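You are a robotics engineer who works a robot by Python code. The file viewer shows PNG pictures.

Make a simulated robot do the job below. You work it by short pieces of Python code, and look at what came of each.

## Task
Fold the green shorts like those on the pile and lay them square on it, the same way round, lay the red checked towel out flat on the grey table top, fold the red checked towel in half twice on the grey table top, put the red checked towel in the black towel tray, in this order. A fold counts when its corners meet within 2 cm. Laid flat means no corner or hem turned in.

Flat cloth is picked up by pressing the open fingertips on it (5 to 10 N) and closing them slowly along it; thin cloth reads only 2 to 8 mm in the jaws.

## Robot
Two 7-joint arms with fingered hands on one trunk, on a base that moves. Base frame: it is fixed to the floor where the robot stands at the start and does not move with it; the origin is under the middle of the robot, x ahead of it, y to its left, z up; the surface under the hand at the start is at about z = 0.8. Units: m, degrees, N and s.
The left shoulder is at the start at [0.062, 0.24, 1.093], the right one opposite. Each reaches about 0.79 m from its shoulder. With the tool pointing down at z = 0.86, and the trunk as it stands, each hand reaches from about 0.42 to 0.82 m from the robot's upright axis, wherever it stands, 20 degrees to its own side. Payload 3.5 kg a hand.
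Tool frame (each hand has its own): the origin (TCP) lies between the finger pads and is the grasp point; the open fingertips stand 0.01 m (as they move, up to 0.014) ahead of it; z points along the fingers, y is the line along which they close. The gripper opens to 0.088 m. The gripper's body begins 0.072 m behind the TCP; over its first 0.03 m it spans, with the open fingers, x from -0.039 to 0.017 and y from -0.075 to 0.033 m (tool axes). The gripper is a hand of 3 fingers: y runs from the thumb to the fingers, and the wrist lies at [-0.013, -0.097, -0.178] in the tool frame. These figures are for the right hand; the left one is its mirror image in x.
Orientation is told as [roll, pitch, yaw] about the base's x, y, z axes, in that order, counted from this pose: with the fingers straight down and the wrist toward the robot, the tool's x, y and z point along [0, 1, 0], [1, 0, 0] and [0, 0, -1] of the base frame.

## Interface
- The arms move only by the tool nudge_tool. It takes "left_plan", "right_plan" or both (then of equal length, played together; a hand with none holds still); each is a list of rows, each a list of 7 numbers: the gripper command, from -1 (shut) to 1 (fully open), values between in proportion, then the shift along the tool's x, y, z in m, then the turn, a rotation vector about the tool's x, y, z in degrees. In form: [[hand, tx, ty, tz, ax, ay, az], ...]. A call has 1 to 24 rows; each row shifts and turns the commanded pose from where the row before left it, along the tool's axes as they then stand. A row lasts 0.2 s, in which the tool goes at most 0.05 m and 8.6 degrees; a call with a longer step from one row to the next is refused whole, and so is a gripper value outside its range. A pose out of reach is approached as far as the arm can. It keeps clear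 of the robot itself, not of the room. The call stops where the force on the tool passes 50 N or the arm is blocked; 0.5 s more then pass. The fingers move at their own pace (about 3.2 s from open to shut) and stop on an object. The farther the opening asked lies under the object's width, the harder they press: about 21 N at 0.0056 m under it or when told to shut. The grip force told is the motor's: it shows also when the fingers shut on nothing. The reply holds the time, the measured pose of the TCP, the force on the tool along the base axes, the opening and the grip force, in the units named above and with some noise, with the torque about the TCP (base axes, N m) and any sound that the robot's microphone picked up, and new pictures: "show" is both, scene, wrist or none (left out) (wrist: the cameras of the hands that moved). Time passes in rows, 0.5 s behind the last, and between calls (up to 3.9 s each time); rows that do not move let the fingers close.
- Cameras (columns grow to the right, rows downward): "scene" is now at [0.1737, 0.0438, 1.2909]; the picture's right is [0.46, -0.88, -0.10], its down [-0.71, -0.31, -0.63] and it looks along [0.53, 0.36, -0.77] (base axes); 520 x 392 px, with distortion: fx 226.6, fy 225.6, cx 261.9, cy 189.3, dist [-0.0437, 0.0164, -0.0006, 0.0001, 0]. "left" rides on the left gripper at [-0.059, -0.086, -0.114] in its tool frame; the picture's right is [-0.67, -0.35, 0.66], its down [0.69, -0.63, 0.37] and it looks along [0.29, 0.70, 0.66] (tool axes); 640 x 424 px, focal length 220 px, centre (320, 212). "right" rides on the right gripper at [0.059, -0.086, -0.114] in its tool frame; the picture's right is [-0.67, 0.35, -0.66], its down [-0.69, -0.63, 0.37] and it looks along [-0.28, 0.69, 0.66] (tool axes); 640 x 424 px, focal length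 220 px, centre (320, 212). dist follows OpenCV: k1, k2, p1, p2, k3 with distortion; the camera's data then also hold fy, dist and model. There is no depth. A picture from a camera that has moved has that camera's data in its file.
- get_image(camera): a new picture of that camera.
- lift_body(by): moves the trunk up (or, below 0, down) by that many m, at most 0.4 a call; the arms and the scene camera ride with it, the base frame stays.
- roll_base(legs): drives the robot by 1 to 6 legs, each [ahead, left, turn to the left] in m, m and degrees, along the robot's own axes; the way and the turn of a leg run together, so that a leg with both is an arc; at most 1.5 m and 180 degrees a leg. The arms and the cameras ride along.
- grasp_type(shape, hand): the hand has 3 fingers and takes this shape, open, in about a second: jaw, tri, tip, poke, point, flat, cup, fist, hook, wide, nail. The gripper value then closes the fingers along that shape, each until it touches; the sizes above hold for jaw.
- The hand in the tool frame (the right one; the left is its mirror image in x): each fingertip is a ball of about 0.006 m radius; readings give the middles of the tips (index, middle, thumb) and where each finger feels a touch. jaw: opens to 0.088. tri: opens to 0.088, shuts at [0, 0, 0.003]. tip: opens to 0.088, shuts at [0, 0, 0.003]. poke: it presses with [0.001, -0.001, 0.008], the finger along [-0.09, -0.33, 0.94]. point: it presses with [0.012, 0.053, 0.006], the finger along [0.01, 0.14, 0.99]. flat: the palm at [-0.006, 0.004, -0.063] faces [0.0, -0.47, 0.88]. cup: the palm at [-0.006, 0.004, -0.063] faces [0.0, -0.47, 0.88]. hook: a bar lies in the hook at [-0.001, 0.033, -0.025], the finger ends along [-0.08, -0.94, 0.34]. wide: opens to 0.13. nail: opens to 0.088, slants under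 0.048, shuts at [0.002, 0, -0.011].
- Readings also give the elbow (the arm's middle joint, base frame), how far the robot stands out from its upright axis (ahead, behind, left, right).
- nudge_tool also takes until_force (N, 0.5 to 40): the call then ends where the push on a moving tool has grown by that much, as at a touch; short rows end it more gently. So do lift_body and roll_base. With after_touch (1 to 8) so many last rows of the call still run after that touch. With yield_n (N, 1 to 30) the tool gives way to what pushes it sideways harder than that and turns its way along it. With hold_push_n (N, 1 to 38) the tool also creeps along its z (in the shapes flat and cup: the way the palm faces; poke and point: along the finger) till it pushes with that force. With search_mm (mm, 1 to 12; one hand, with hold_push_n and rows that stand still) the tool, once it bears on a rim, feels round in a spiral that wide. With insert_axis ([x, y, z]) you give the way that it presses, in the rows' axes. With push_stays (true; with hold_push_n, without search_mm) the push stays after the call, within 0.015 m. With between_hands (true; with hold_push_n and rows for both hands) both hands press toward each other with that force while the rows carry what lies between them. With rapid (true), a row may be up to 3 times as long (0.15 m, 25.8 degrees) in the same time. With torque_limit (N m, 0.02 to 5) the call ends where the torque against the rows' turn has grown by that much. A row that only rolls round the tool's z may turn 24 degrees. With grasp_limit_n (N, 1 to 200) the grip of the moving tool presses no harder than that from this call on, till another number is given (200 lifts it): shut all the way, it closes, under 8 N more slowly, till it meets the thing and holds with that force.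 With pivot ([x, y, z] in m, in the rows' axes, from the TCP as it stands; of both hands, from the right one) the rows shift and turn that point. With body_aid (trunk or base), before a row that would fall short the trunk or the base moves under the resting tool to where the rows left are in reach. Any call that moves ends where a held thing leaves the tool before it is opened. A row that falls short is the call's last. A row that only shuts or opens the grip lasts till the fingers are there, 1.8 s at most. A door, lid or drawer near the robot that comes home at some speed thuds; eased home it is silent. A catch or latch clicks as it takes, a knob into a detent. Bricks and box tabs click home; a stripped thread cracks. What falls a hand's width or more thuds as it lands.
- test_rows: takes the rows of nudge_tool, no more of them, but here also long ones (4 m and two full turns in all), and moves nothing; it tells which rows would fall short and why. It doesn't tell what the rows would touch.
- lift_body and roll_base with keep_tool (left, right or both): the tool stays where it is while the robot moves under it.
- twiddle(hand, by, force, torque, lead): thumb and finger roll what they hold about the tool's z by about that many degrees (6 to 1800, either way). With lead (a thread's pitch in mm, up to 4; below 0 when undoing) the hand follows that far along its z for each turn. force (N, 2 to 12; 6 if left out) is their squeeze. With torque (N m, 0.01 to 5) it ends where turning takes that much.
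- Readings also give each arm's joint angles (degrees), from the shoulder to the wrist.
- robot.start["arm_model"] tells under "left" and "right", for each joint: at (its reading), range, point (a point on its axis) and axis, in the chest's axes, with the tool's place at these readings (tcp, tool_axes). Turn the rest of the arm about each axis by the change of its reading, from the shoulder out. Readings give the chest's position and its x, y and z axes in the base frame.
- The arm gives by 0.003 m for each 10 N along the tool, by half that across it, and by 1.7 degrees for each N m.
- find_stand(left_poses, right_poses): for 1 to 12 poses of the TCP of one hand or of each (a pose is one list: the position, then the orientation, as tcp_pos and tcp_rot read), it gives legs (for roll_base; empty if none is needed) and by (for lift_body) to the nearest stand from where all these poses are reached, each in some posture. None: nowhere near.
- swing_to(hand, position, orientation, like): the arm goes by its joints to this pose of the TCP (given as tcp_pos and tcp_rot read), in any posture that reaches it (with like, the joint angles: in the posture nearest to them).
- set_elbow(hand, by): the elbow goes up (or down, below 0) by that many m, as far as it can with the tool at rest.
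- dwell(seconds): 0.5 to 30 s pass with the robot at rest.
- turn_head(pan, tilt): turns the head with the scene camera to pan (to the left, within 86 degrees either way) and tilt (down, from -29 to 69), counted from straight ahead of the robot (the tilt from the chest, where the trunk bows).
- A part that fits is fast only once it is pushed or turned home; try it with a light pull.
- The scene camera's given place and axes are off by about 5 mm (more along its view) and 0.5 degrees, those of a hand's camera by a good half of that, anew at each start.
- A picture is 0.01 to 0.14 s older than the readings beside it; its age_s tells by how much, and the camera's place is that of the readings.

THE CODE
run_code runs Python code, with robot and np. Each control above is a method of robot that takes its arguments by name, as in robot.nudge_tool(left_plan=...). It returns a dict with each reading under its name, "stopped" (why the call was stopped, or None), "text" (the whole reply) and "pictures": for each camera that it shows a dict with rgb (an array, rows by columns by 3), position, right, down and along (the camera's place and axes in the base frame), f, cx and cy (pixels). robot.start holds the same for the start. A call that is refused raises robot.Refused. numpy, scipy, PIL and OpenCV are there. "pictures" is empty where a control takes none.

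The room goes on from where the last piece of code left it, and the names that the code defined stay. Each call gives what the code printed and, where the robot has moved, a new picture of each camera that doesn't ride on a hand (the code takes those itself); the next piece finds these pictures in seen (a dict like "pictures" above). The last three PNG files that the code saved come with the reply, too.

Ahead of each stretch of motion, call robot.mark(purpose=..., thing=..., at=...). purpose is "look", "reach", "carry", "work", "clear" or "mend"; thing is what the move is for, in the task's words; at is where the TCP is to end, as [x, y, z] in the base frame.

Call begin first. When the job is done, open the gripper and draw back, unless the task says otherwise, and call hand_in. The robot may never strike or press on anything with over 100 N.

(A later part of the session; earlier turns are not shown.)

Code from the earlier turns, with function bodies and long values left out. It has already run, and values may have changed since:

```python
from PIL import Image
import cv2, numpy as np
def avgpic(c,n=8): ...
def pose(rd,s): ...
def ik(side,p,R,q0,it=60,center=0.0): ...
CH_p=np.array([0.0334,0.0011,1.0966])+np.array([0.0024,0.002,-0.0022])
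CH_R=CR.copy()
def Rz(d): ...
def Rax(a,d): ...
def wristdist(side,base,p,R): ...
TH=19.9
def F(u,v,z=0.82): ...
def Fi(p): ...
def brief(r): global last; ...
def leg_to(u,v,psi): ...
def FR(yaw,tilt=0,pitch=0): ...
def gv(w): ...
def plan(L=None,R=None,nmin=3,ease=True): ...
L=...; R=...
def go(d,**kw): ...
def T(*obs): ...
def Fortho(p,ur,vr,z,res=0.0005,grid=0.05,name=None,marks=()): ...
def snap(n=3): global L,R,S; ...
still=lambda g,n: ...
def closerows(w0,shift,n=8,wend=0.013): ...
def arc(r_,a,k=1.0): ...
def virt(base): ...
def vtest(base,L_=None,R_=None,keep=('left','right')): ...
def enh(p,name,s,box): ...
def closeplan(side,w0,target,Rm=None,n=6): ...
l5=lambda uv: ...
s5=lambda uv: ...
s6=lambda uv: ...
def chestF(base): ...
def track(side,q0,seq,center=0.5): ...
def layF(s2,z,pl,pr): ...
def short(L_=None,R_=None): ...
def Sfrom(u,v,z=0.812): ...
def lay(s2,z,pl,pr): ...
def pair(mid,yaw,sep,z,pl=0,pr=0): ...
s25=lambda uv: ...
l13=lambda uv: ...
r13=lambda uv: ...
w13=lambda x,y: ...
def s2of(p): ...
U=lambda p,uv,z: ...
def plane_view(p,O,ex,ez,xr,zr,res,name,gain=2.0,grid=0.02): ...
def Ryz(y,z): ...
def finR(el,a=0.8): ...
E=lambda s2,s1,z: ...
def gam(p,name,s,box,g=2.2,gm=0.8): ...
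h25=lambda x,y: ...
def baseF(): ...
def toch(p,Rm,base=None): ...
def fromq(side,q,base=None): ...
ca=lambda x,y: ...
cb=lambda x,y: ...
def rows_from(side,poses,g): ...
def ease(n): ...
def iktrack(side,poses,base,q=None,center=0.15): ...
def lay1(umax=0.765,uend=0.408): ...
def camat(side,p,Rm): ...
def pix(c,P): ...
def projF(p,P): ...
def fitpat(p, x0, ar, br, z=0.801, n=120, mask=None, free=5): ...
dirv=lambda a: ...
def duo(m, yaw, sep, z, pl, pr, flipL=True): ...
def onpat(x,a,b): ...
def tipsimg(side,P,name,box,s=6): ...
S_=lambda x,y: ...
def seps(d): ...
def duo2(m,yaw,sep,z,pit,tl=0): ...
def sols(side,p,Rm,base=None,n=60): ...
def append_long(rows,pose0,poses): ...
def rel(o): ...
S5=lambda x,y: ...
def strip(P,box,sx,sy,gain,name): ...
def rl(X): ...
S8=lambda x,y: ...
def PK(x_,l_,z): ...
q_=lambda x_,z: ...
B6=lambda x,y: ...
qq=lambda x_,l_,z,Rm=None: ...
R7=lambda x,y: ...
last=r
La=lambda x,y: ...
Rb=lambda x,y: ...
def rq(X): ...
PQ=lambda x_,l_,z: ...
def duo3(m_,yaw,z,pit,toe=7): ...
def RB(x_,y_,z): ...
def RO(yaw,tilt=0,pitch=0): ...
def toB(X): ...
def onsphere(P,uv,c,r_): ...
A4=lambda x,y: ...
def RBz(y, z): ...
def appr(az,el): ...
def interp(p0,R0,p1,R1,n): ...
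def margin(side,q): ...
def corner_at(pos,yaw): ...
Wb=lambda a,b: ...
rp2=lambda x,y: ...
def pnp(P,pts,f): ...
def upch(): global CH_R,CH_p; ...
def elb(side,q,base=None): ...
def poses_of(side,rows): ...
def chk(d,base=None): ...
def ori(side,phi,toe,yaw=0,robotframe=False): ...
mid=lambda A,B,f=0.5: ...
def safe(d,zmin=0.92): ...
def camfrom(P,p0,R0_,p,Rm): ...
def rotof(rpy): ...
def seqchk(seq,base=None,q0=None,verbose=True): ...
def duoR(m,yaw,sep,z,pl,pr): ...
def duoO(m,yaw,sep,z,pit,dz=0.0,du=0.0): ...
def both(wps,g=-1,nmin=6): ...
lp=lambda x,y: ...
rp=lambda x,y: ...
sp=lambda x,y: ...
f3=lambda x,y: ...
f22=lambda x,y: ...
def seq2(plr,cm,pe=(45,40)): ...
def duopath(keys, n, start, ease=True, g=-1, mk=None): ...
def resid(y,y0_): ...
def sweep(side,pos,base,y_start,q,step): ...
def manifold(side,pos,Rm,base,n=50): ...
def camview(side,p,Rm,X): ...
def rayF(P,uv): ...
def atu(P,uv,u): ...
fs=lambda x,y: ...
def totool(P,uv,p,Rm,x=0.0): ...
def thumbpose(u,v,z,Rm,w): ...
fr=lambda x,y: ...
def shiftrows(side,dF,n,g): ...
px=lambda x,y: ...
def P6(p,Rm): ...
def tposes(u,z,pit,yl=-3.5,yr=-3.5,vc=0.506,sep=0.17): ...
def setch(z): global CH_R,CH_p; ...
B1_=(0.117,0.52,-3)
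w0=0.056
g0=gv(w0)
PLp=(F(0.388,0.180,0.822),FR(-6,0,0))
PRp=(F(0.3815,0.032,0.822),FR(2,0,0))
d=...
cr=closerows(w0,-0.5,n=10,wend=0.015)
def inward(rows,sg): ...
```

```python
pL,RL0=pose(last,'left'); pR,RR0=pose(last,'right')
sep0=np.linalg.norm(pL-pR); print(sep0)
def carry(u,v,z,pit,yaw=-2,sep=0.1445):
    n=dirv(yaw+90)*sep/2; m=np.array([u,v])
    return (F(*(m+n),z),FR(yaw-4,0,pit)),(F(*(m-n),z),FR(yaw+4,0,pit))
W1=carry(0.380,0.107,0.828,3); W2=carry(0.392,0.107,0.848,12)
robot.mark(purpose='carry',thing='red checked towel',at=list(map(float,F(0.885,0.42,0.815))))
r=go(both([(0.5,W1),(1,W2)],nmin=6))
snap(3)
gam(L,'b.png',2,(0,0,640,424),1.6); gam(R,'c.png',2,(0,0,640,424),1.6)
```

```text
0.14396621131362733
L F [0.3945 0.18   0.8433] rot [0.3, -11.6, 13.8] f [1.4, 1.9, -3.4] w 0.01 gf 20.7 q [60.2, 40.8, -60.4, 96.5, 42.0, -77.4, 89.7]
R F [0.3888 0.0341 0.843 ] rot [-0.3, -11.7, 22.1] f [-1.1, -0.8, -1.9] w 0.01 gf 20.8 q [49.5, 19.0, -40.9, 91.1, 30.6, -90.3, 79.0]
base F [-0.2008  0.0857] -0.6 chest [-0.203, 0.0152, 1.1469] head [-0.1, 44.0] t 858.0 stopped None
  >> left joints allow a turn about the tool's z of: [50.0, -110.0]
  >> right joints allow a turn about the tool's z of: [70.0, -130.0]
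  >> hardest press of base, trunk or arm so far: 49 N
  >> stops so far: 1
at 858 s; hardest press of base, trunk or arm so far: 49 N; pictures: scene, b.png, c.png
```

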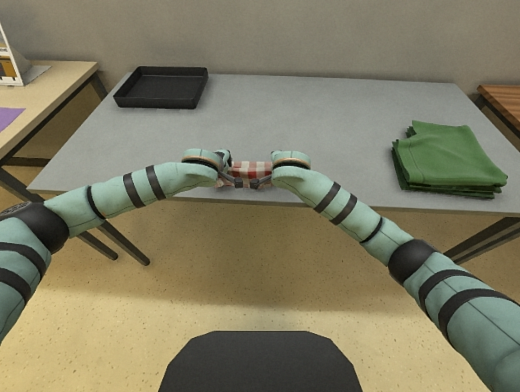

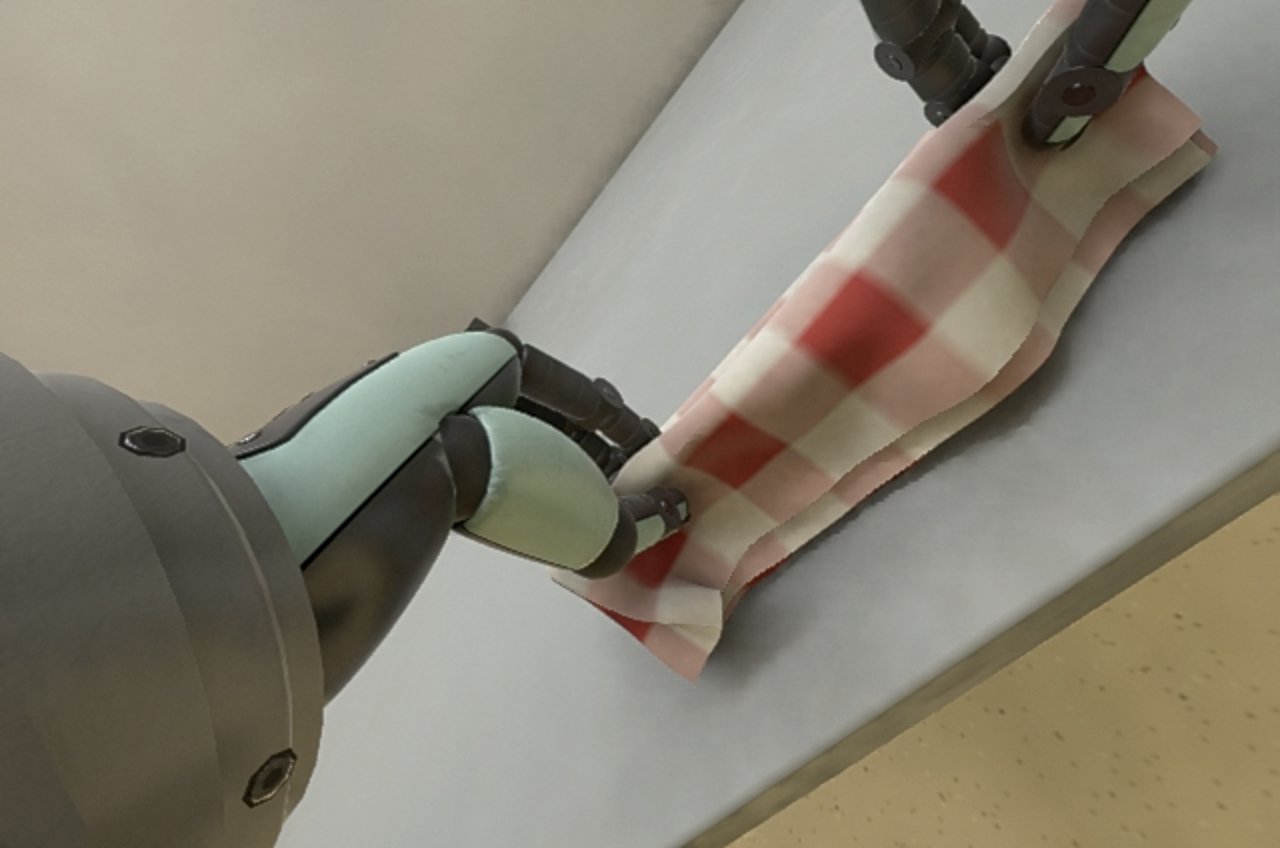

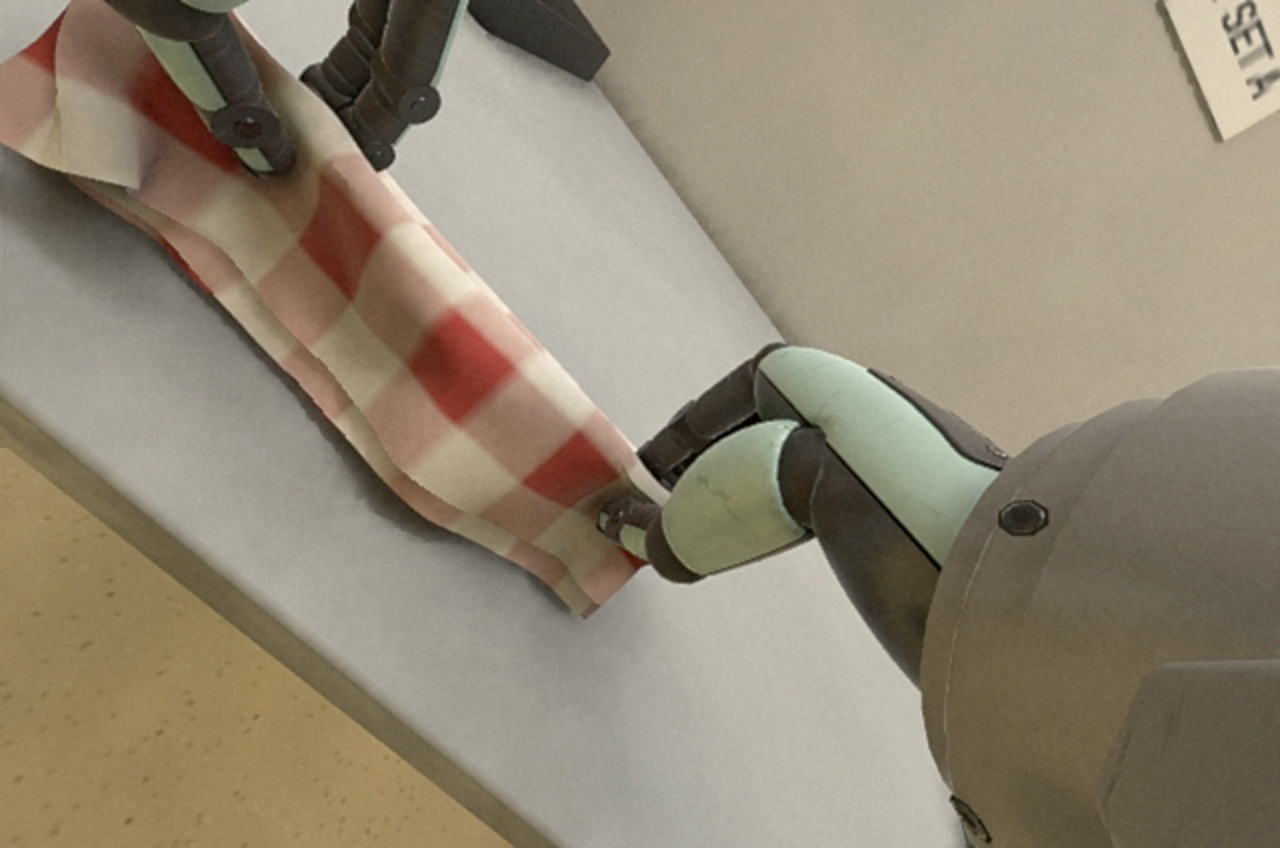

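```python
W1=carry(0.42,0.107,0.89,25); W2=carry(0.45,0.107,0.945,38)
d=both([(0.5,W1),(1,W2)],nmin=9)
if safe(d,0.9):
    r=go(d)
    snap(3)
    gam(S,'a.png',6,(170,100,330,220),1.5)
    gam(L,'b.png',2,(0,0,640,424),1.6); gam(R,'c.png',2,(0,0,640,424),1.6)
```

```text
left 9 ikerr 0.0 margin 46.0 elbow z over table 9 min 1.012 end q [58, 40, -53, 97, 13, -68, 93]
right 9 ikerr 0.0 margin 42.0 elbow z over table 9 min 0.942 end q [54, 22, -43, 92, 6, -75, 84]
SAFE
L F [0.4528 0.179  0.9448] rot [-0.2, -38.2, 14.0] f [-1.9, 1.5, -1.3] w 0.0098 gf 21.6 q [61.1, 42.4, -57.4, 98.7, 14.0, -69.4, 97.5]
R F [0.4481 0.0347 0.9451] rot [-0.3, -37.8, 22.1] f [-0.1, -2.0, -2.5] w 0.0088 gf 20.9 q [54.5, 22.7, -43.3, 93.0, 7.3, -76.7, 84.2]
base F [-0.2008  0.0857] -0.6 chest [-0.2027, 0.0153, 1.1463] head [-0.1, 44.0] t 860.4 stopped None
  >> left joints allow a turn about the tool's z of: [330.0, -110.0]
  >> right joints allow a turn about the tool's z of: [70.0, -70.0]
  >> hardest press of base, trunk or arm so far: 49 N
  >> stops so far: 1
at 861 s; hardest press of base, trunk or arm so far: 49 N; pictures: scene, a.png, b.png, c.png
```

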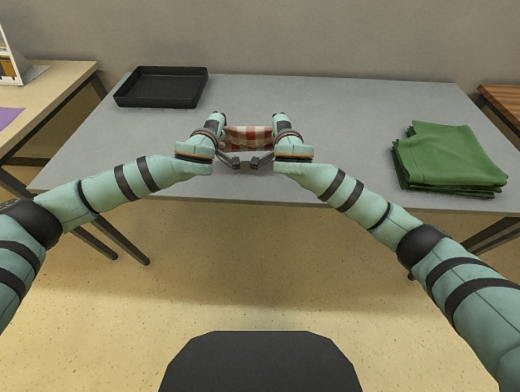

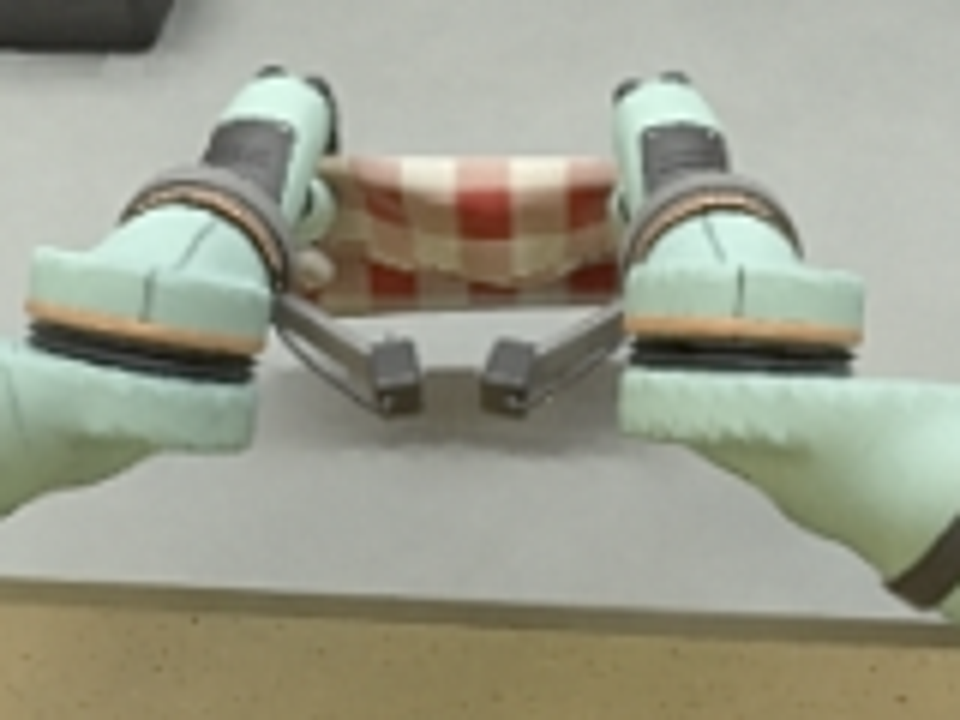

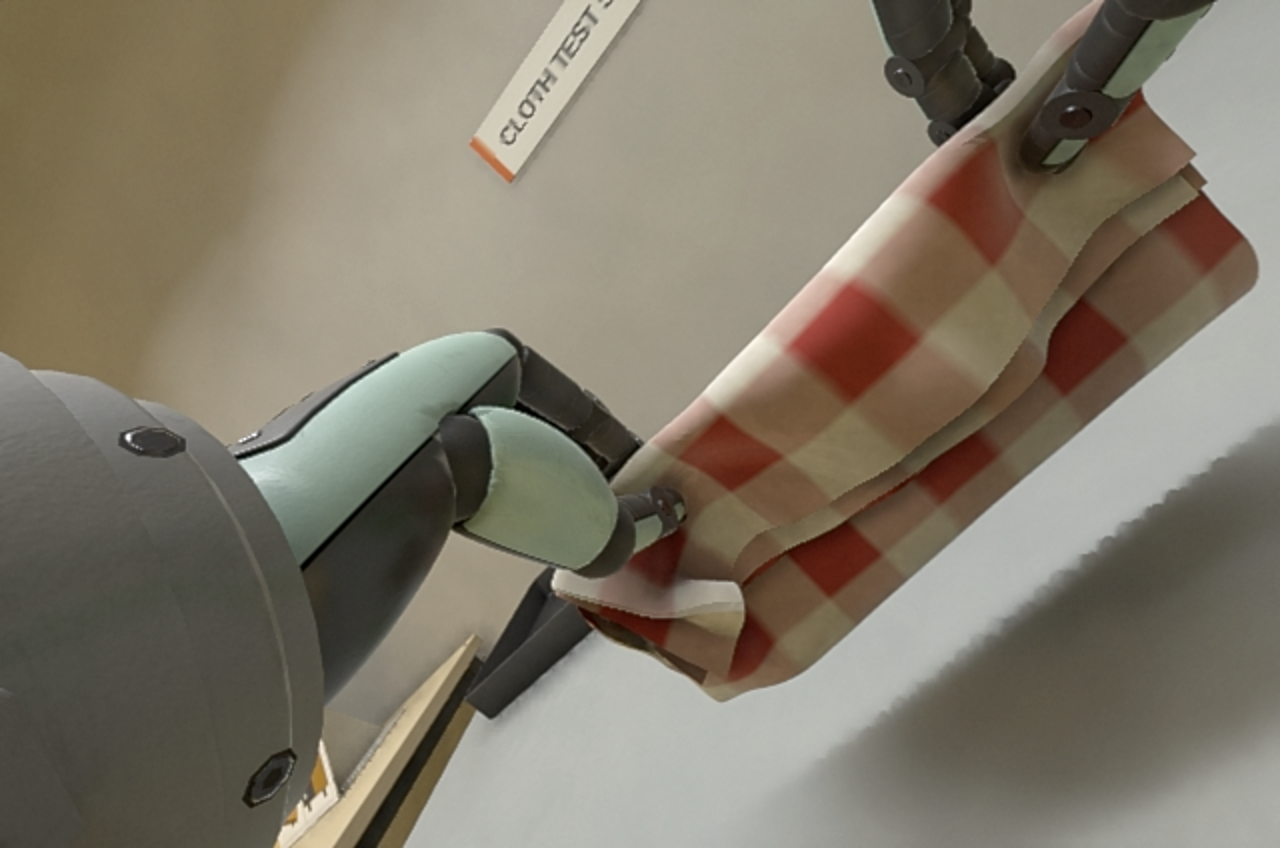

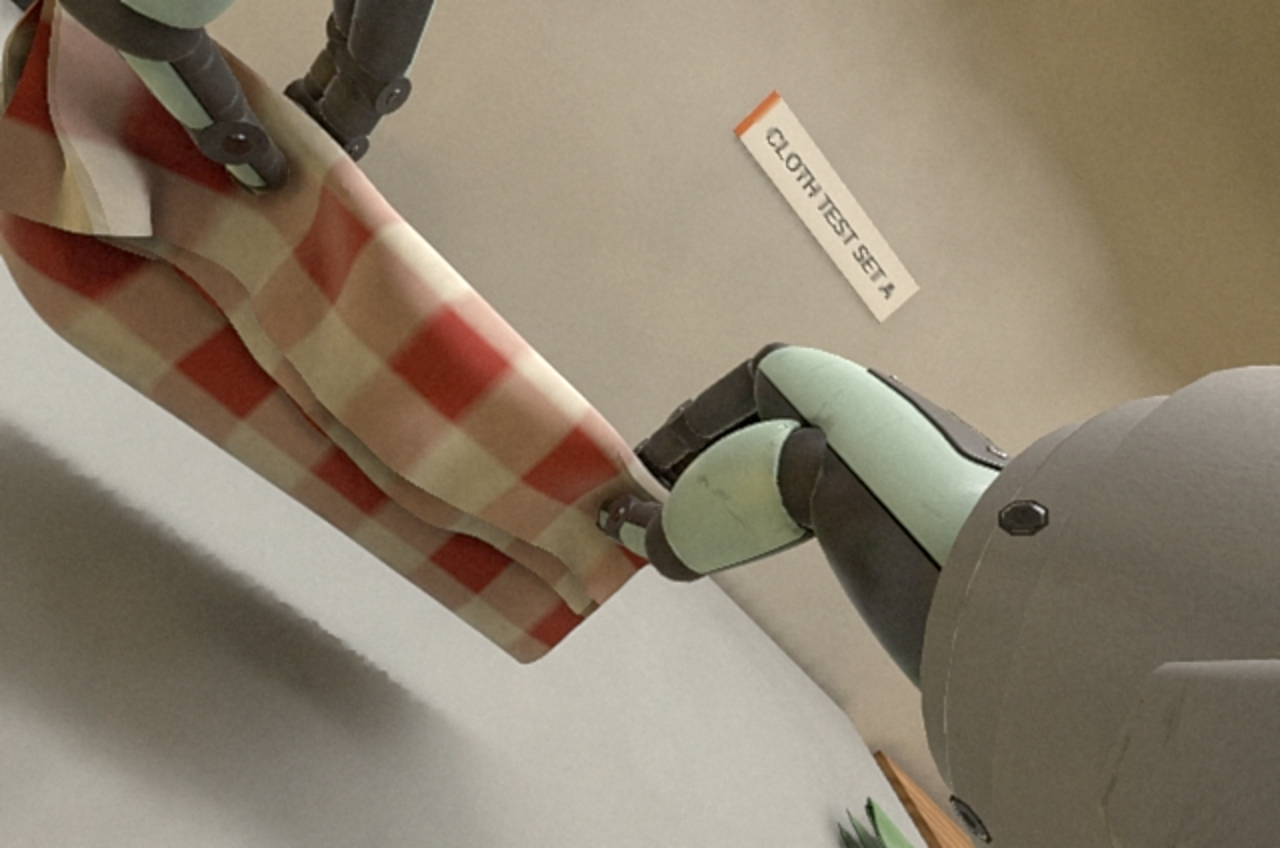

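```python
print('T1 corner',T((L,(598,77)),(R,(299,301))))
print('T2 corner',T((L,(599,97)),(R,(292,307.5))))
print('loop right',T((L,(627,142)),(R,(264,331))))
print('flap mid',T((L,(521,182)),(R,(220,264))))
print('red sq',T((L,(530,196)),(R,(238,296))))
# simulate
upch(); b0=baseF()
for zc,up_ in ((0.975,1.17),):
    seq=[carry(0.50,0.107,1.06,40),carry(0.545,0.100,up_,42)]
    qL,qR=seqchk(seq,b0)
    qs=[qL,qR]
    for k in np.linspace(0.1,1,10):
        setch(1.147+(zc-1.147)*k); W=carry(0.545,0.100,up_+(zc-1.147)*k,42)
        for i,s in enumerate(('left','right')): qs[i]=ik(s,*toch(*W[i],b0),qs[i],center=0.05)[0]
    print('after lowering',[q_.round(0).tolist() for q_ in qs],[elb(s,qs[i],b0).round(3) for i,s in enumerate(('left','right'))])
    seqchk([carry(0.92,0.49,0.99,42,-3.5),carry(0.975,0.488,0.91,42,-3.5),carry(0.89,0.493,0.85,15,-3.5),carry(0.885,0.493,0.815,0,-3.5)],B1_,q0=qs)
upch()
```

```text
T1 corner (array([0.4423, 0.0146, 0.9148]), [0.0, 0.0])
T2 corner (array([0.458 , 0.0057, 0.8982]), [0.0006, 0.0006])
loop right (array([0.4685, 0.0006, 0.8583]), [0.0011, 0.0011])
flap mid (array([0.4393, 0.0734, 0.9005]), [0.0002, 0.0002])
red sq (array([0.576 , 0.0085, 0.796 ]), [0.0002, 0.0002])
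left
   [73, 43, -52, 91, 28, -67, 86] e0.000 m46 el1.04
   [88, 39, -50, 75, 38, -63, 74] e0.000 m55 el1.10
right
   [69, 22, -37, 85, 18, -77, 76] e0.000 m45 el0.97
   [84, 23, -34, 70, 26, -73, 68] e0.000 m45 el1.04
after lowering [[92.0, 46.0, -41.0, 96.0, 41.0, -81.0, 80.0], [88.0, 26.0, -27.0, 91.0, 30.0, -92.0, 71.0]] [array([0.225, 0.429, 0.945]), array([ 0.23 , -0.184,  0.891])]
left
   [96, 40, -44, 78, 36, -70, 74] e0.000 m51 el0.94
   [94, 33, -48, 59, 23, -50, 72] e0.000 m56 el0.93
   [92, 36, -45, 73, 58, -82, 69] e0.000 m57 el0.92
   [96, 31, -45, 57, 71, -88, 62] e0.000 m54 el0.92
right
   [92, 28, -30, 75, 27, -75, 66] e0.000 m50 el0.90
   [92, 24, -36, 56, 16, -53, 66] e0.000 m47 el0.90
   [88, 23, -29, 69, 46, -90, 64] e0.000 m46 el0.89
   [93, 20, -29, 53, 57, -95, 60] e0.000 m43 el0.89
at 861 s; hardest press of base, trunk or arm so far: 49 N; pictures: none, as the robot has not moved
```

```python
Wc=carry(0.52,0.100,0.995,42)
d=both([(1,Wc)],nmin=6)
if safe(d,0.9):
    r=go(d)
    print(last['left_elbow'],last['right_elbow'])
    upch(); b0=baseF()
    for s,i in (('left',0),('right',1)):
        for z,q in manifold(s,*Wc[i],b0,n=25):
            if abs(q[4])>100: continue
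            q_0=q.copy()
            for k in np.linspace(0.1,1,10):
                setch(1.147+(0.975-1.147)*k); q=ik(s,*toch(*Wc[i],b0),q,center=0.05)[0]
            e1=elb(s,q,b0)[2]; prev=fromq(s,q,B1_); es=[]
            for W in [carry(0.975,0.488,0.91,42,-3.5),carry(0.87,0.493,0.85,10,-3.5),carry(0.885,0.493,0.815,0,-3.5)]:
                tr=iktrack(s,interp(*prev,*W[i],8),B1_,q=q,center=0.05); q=tr[-1][0]; prev=W[i]; es.append(round(min(elb(s,t[0],B1_)[2] for t in tr),3))
            upch(); print(s,'el now %.3f'%z,q_0.round(0).astype(int).tolist(),'-> lowered %.3f'%e1,es,q.astype(int).tolist())
```

```text
left 6 ikerr 0.0 margin 48.0 elbow z over table 9 min 1.03 end q [69, 37, -55, 82, 13, -58, 90]
right 6 ikerr 0.0 margin 45.0 elbow z over table 9 min 0.968 end q [65, 22, -42, 77, 6, -64, 81]
SAFE
L F [0.5229 0.1723 0.9946] rot [0.2, -41.6, 14.0] f [-2.5, 0.4, 0.6] w 0.0098 gf 20.9 q [70.4, 38.0, -56.9, 82.6, 14.1, -59.3, 92.0]
R F [0.517  0.0266 0.9946] rot [0.4, -42.1, 21.6] f [-0.6, 0.7, -2.4] w 0.0084 gf 20.8 q [64.8, 23.2, -42.8, 78.7, 6.5, -65.0, 82.6]
base F [-0.2008  0.0857] -0.6 chest [-0.2023, 0.0154, 1.1468] head [-0.1, 44.0] t 863.3 stopped None
  >> left joints allow a turn about the tool's z of: [120.0, -110.0]
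  >> right joints allow a turn about the tool's z of: [90.0, -60.0]
  >> hardest press of base, trunk or arm so far: 49 N
  >> stops so far: 1
[-0.01, 0.444, 1.06] [0.191, -0.145, 1.011]
left el now 0.945 [54, -14, 18, 81, 1, -47, 5] -> lowered 0.815 [np.float64(0.816), np.float64(0.837), np.float64(0.843)] [88, 11, -2, 56, 39, -101, 47]
left el now 1.031 [65, 34, -48, 82, 11, -58, 83] -> lowered 0.906 [np.float64(0.903), np.float64(0.905), np.float64(0.904)] [94, 28, -39, 57, 67, -91, 60]
left el now 1.116 [82, 43, -77, 82, 16, -58, 110] -> lowered 0.993 [np.float64(0.951), np.float64(0.954), np.float64(0.954)] [100, 34, -57, 57, 78, -82, 63]
right el now 0.947 [54, -7, -1, 77, -12, -51, 36] -> lowered 0.825 [np.float64(0.829), np.float64(0.852), np.float64(0.852)] [91, 11, -9, 53, 41, -99, 52]
right el now 0.961 [57, -22, 20, 77, -17, -43, 12] -> lowered 0.822 [np.float64(0.822), np.float64(0.846), np.float64(0.851)] [90, 10, -7, 53, 39, -100, 51]
right el now 1.007 [65, 22, -41, 77, 6, -64, 81] -> lowered 0.870 [np.float64(0.874), np.float64(0.88), np.float64(0.884)] [93, 20, -29, 53, 57, -95, 60]
right el now 1.158 [95, 35, -94, 78, 25, -66, 125] -> lowered 1.013 [np.float64(0.963), np.float64(0.963), np.float64(0.957)] [102, 30, -59, 53, 77, -83, 66]
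at 863 s; hardest press of base, trunk or arm so far: 49 N; pictures: scene
```

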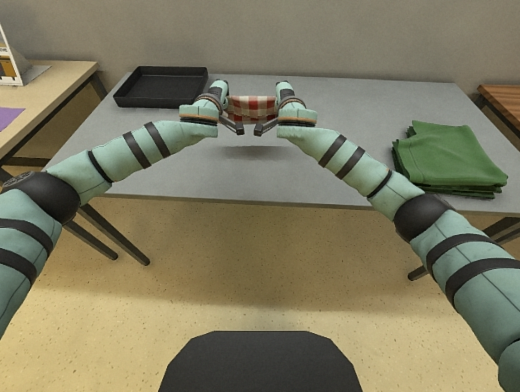

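```python
S0=avgpic('scene',3)
for nm,uv in (('box front',(24,86)),('box right',(33,66)),('wood far corner',(97,62)),('wood near edge',(0,163)),('purple',(25,108))): print(nm,U(S0,uv,0.80))
robot.mark(purpose='carry',thing='red checked towel',at=list(map(float,F(0.885,0.42,0.815))))
brief(robot.set_elbow(hand='right',by=0.135)); print(last['right_elbow'])
brief(robot.set_elbow(hand='left',by=0.075)); print(last['left_elbow'])
brief(robot.lift_body(by=-0.17,keep_tool='both')); upch()
print(Fi(last['left_elbow']),Fi(last['right_elbow']),last['stands out'],last['chest axes'],last['trunk travel left (down, up)'])
snap(3); gam(S,'a.png',2,(0,0,520,392),1.5)
```

```text
box front [0.9868 1.2017 0.8   ]
box right [1.1954 1.2863 0.8   ]
wood far corner [1.2399 0.9643 0.8   ]
wood near edge [0.4774 0.9591 0.8   ]
purple [0.8033 1.0812 0.8   ]
L F [0.5228 0.1726 0.9946] rot [0.2, -41.6, 14.0] f [-2.4, 0.8, -0.5] w 0.0098 gf 20.8 q [70.4, 38.0, -56.8, 82.6, 14.1, -59.3, 92.0]
R F [0.5168 0.0268 0.9945] rot [0.5, -42.3, 21.5] f [0.7, -0.9, -1.6] w 0.0084 gf 20.7 q [92.8, 36.1, -90.6, 79.6, 23.2, -67.5, 123.9]
base F [-0.2008  0.0857] -0.6 chest [-0.2024, 0.0157, 1.1466] head [-0.1, 44.0] t 864.8 stopped None
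  >> hardest press of base, trunk or arm so far: 49 N
  >> stops so far: 1
[0.229, -0.149, 1.151]
L F [0.523  0.1725 0.9946] rot [0.2, -41.8, 14.0] f [-0.2, 1.3, -0.4] w 0.0098 gf 20.8 q [87.8, 43.9, -85.5, 83.0, 17.9, -59.2, 116.8]
R F [0.5169 0.0269 0.9948] rot [0.5, -42.1, 21.6] f [0.9, -1.1, -1.7] w 0.0084 gf 20.8 q [92.7, 36.0, -90.5, 79.5, 23.4, -67.5, 123.5]
base F [-0.2008  0.0857] -0.6 chest [-0.202, 0.0152, 1.1471] head [-0.1, 44.0] t 865.8 stopped None
  >> hardest press of base, trunk or arm so far: 49 N
  >> stops so far: 1
[0.005, 0.45, 1.142]
L F [0.5223 0.173  0.9966] rot [0.3, -41.7, 13.9] f [1.0, 2.7, -0.1] w 0.0098 gf 21.6 q [120.5, 63.4, -73.7, 105.3, 53.1, -78.3, 101.9]
R F [0.516  0.0264 0.9966] rot [0.5, -42.2, 21.6] f [0.2, -0.2, -2.5] w 0.0084 gf 21.3 q [124.4, 54.6, -76.6, 102.2, 54.8, -87.5, 110.3]
base F [-0.2008  0.0857] -0.6 chest [-0.1255, 0.0422, 0.9515] head [-0.1, 44.0] t 869.1 stopped None
  >> hardest press of base, trunk or arm so far: 49 N
  >> stops so far: 1
[0.207  0.4632 1.038 ] [ 0.2179 -0.2618  1.047 ] [0.75, 0.25, 0.44, 0.4] [[0.8596, 0.3004, -0.4133], [-0.3299, 0.944, -0.0002], [0.3901, 0.1365, 0.9106]] [-0.054, 0.401]
at 869 s; hardest press of base, trunk or arm so far: 49 N; pictures: scene, a.png
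```

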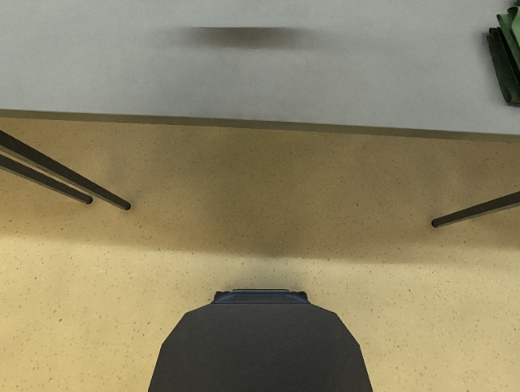

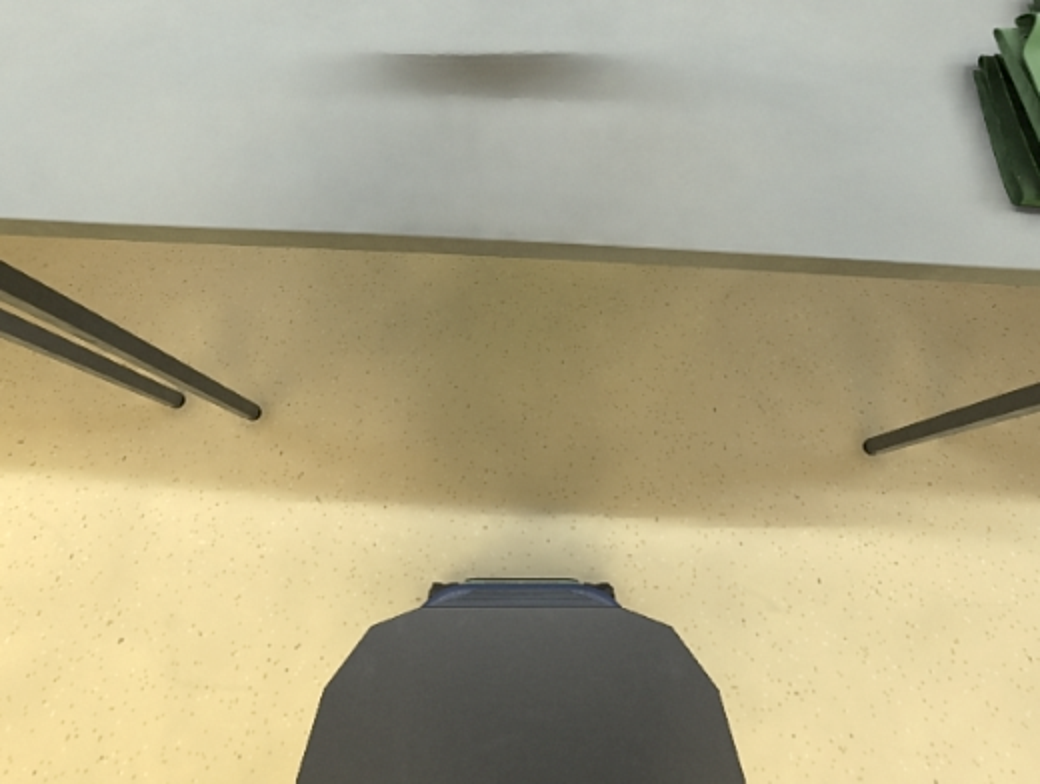

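```python
print('cam',toB(Fi(S['position'])),'prev cam',toB(Fi(S0['position'])))
for uv in ((260,289),(260,303),(335,313),(185,313),(360,346),(162,346),(372,391),(305,292)):
    print(uv,[toB(U(S,uv,z)).tolist() for z in (0.9,0.80,0.774,0.5,0.25)])
print('prev',[toB(U(S0,(260,331),z)).tolist() for z in (1.0,0.9,0.80,0.5,0.25)])
for uv in ((5,110),(260,121),(515,135)): print('edge',U(S,uv,0.799))
print('legs',U(S,(129,207),0),U(S,(90,201),0))
```

```text
cam [ 0.2795 -0.0025  1.1051] prev cam [ 0.149  -0.0024  1.3448]
(260, 289) [[0.269, -0.0021, 0.9], [0.2639, -0.0018, 0.8], [0.2625, -0.0017, 0.774], [0.2485, -0.0011, 0.5], [0.2355, -0.0005, 0.25]]
(260, 303) [[0.2583, -0.0021, 0.9], [0.2479, -0.0019, 0.8], [0.2452, -0.0018, 0.774], [0.2168, -0.0012, 0.5], [0.1908, -0.0007, 0.25]]
(335, 313) [[0.2505, -0.0631, 0.9], [0.2364, -0.0925, 0.8], [0.2327, -0.1002, 0.774], [0.194, -0.1812, 0.5], [0.1587, -0.2549, 0.25]]
(185, 313) [[0.2504, 0.0588, 0.9], [0.2362, 0.0885, 0.8], [0.2325, 0.0963, 0.774], [0.1937, 0.1781, 0.5], [0.1583, 0.2526, 0.25]]
(360, 346) [[0.227, -0.0803, 0.9], [0.2015, -0.1182, 0.8], [0.1948, -0.128, 0.774], [0.1248, -0.232, 0.5], [0.0608, -0.3268, 0.25]]
(162, 346) [[0.227, 0.0741, 0.9], [0.2014, 0.1114, 0.8], [0.1948, 0.1212, 0.774], [0.1246, 0.2234, 0.5], [0.0606, 0.3168, 0.25]]
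(372, 391) [[0.1983, -0.085, 0.9], [0.1588, -0.1253, 0.8], [0.1485, -0.1357, 0.774], [0.04, -0.246, 0.5], [-0.0588, -0.3466, 0.25]]
(305, 292) [[0.2666, -0.0395, 0.9], [0.2602, -0.0576, 0.8], [0.2586, -0.0623, 0.774], [0.2413, -0.1118, 0.5], [0.2256, -0.1569, 0.25]]
prev [[0.1766, -0.0018, 1.0], [0.1846, -0.0016, 0.9], [0.1926, -0.0015, 0.8], [0.2166, -0.001, 0.5], [0.2365, -0.0006, 0.25]]
edge [0.3461 0.5176 0.799 ]
edge [0.3177 0.0796 0.799 ]
edge [ 0.2903 -0.3433  0.799 ]
legs [0.4117 0.7525 0.    ] [0.4451 0.9661 0.    ]
at 869 s; hardest press of base, trunk or arm so far: 49 N; pictures: none, as the robot has not moved
```

```python
a=Image.fromarray(np.clip(255*(S0['rgb'][280:392,140:380]/255.)**0.6,0,255).astype(np.uint8)).resize((960,448),Image.BICUBIC)
b=Image.fromarray(np.clip(255*(S['rgb'][280:392,140:380]/255.)**0.6,0,255).astype(np.uint8)).resize((960,448),Image.BICUBIC)
im=Image.new('RGB',(960,896)); im.paste(a,(0,0)); im.paste(b,(0,448)); im.save('a.png')
for p0,p1 in (((305,331),(310,303.5)),((215,331),(211,303.5)),((334,342),(335,313)),((187,342),(185,313)),((359,382),(360,346)),((162,382),(162,346))):
    X,e=T((S0,p0),(S,p1)); print(toB(X),e)
Slow=S
brief(robot.turn_head(pan=0,tilt=22))
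snap(3); gam(S,'b.png',2,(0,0,520,392),1.5); gam(L,'c.png',2,(0,0,640,424),1.6)
```

```text
[ 0.2154 -0.1364  0.4859] [0.0113, 0.0113]
[0.2152 0.1328 0.4863] [0.0127, 0.0127]
[ 0.1854 -0.2283  0.4263] [0.0246, 0.0246]
[0.1851 0.2247 0.4232] [0.023, 0.023]
[ 0.0645 -0.3487  0.2529] [0.0221, 0.0221]
[0.0652 0.3383 0.2572] [0.0232, 0.0232]
L F [0.523  0.1729 0.9948] rot [0.3, -41.6, 13.9] f [-0.4, 2.1, -0.7] w 0.0098 gf 21.2 q [120.4, 63.3, -73.7, 105.2, 53.0, -78.2, 102.0]
R F [0.5167 0.0264 0.9949] rot [0.5, -42.1, 21.6] f [0.3, -0.3, -2.1] w 0.0084 gf 20.6 q [124.2, 54.6, -76.7, 102.1, 54.7, -87.4, 110.3]
base F [-0.2008  0.0857] -0.6 chest [-0.1254, 0.0423, 0.9515] head [-0.1, 21.9] t 871.5 stopped None
  >> hardest press of base, trunk or arm so far: 49 N
  >> stops so far: 1
at 871 s; hardest press of base, trunk or arm so far: 49 N; pictures: scene, a.png, b.png, c.png
```

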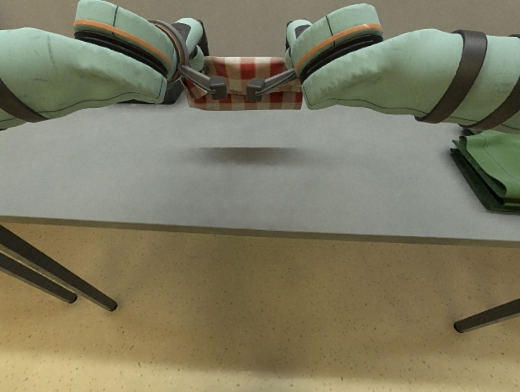

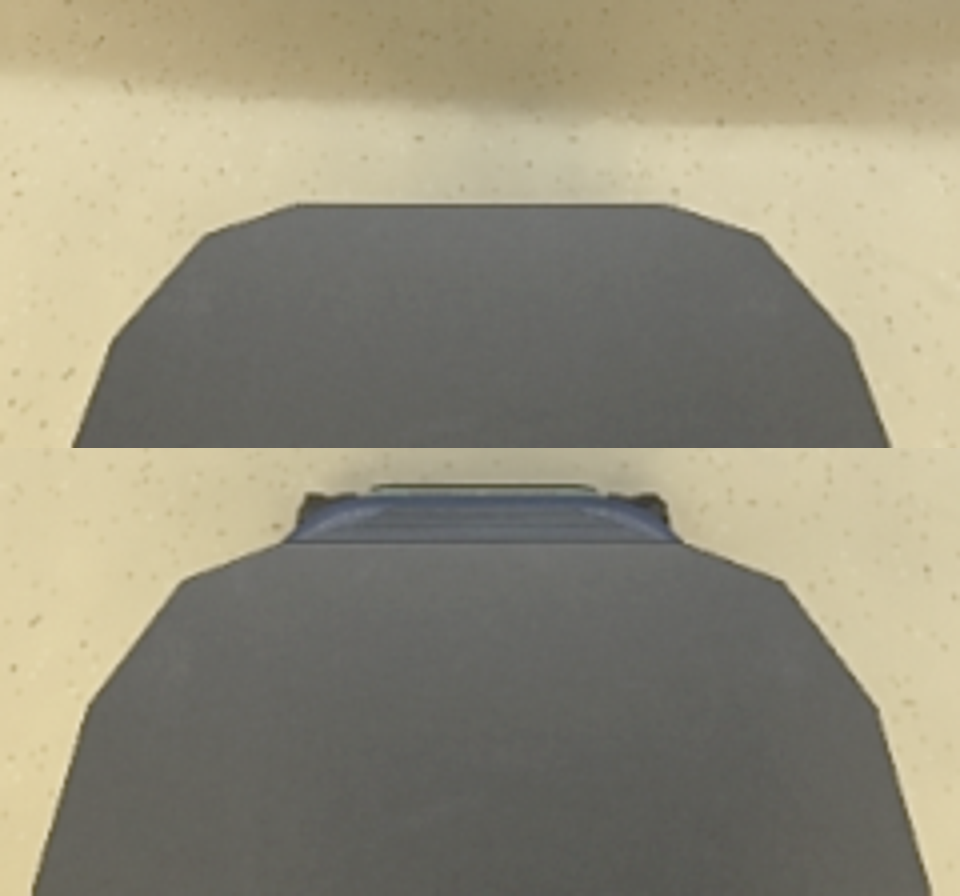

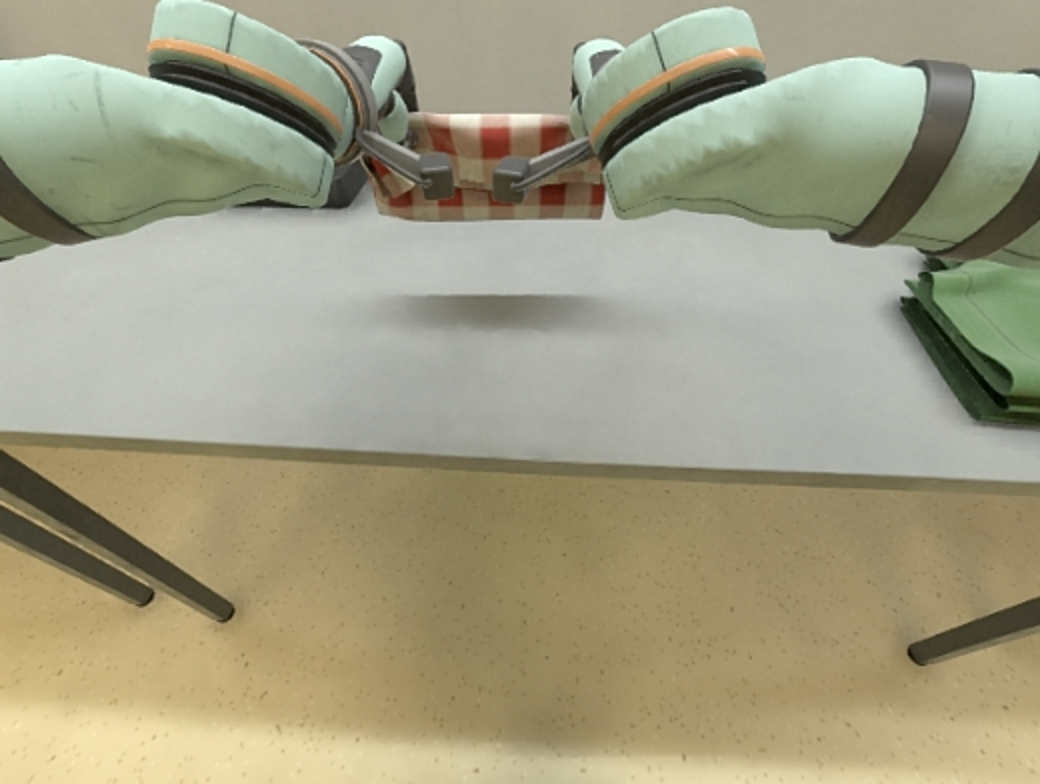

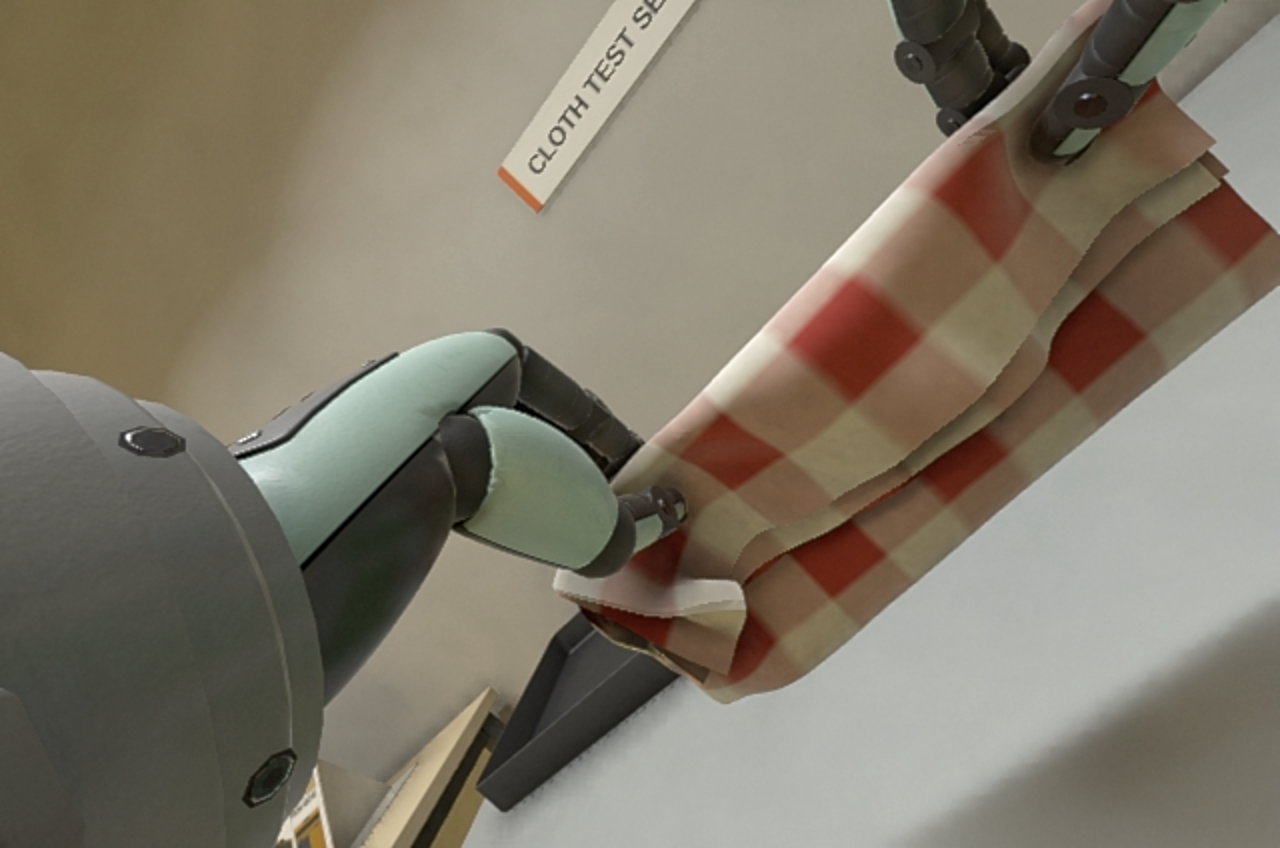

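```python
pairs=(((306.5,331),(310.5,303.5)),((214,331),(210.5,303.5)),((330,339),(335.5,313)),((191.5,339),(185,313)),((352,365),(359,345)),((168,365),(162,345)))
for dz in (-0.10,-0.15,-0.17,-0.19):
    Sa=dict(S0); Sa['position']=np.array(S0['position'])+np.array([0,0,dz]); print('dz',dz)
    for p0,p1 in pairs:
        X,e=T((Sa,p0),(Slow,p1)); print('   ',toB(X),e[0])
```

```text
dz -0.1
    [ 0.2111 -0.1365  0.4555] 0.004
    [0.2109 0.1319 0.4556] 0.0046
    [ 0.1891 -0.2006  0.4595] 0.0061
    [0.1891 0.194  0.4621] 0.0046
    [ 0.1277 -0.2371  0.5001] 0.007
    [0.1276 0.2322 0.5   ] 0.0081
dz -0.15
    [ 0.209  -0.135   0.4403] 0.0005
    [0.2088 0.1304 0.4402] 0.0
    [ 0.1879 -0.1947  0.4571] 0.0004
    [0.1879 0.1879 0.461 ] 0.0017
    [ 0.131  -0.223   0.5171] 0.0004
    [0.1308 0.2183 0.5162] 0.0006
dz -0.17
    [ 0.2081 -0.1343  0.4343] 0.0023
    [0.2079 0.1298 0.4341] 0.0018
    [ 0.1875 -0.1923  0.4562] 0.0029
    [0.1874 0.1854 0.4606] 0.0043
    [ 0.1323 -0.2174  0.5239] 0.0034
    [0.1321 0.2127 0.5227] 0.0024
dz -0.19
    [ 0.2072 -0.1337  0.4282] 0.0041
    [0.2071 0.1292 0.428 ] 0.0036
    [ 0.1869 -0.19    0.4552] 0.0055
    [0.1869 0.183  0.4601] 0.0068
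    [ 0.1337 -0.2117  0.5307] 0.0064
    [0.1334 0.2072 0.5291] 0.0054
at 871 s; hardest press of base, trunk or arm so far: 49 N; pictures: none, as the robot has not moved
```

```python
lg=leg_to(0.135,0.525,-3.3); print(lg)
brief(robot.roll_base(legs=[lg])); upch()
snap(3); gam(S,'a.png',2,(0,0,520,392),1.5); gam(L,'b.png',2,(0,0,640,424),1.8); gam(R,'c.png',2,(0,0,640,424),1.8)
print(Fi(last['left_elbow']),Fi(last['right_elbow']))
```

```text
[0.3207162858272816, 0.4505404277838162, -2.700000000000003]
L F [0.8504 0.5882 0.9957] rot [0.3, -41.7, 12.0] f [-2.3, 2.3, -0.5] w 0.0098 gf 20.6 q [120.4, 63.3, -73.7, 105.4, 53.0, -78.4, 102.1]
R F [0.8395 0.442  0.9958] rot [0.5, -42.2, 19.6] f [0.2, 0.2, -1.9] w 0.0084 gf 20.9 q [124.2, 54.6, -76.6, 102.2, 54.7, -87.5, 110.4]
base F [0.1231 0.5237] -2.3 chest [0.0319, 0.5635, 0.9517] head [-0.1, 21.9] t 874.8 stopped None
  >> hardest press of base, trunk or arm so far: 49 N
  >> stops so far: 1
[0.5457 0.8904 1.038 ] [0.5331 0.1654 1.046 ]
at 875 s; hardest press of base, trunk or arm so far: 49 N; pictures: scene, a.png, b.png, c.png
```

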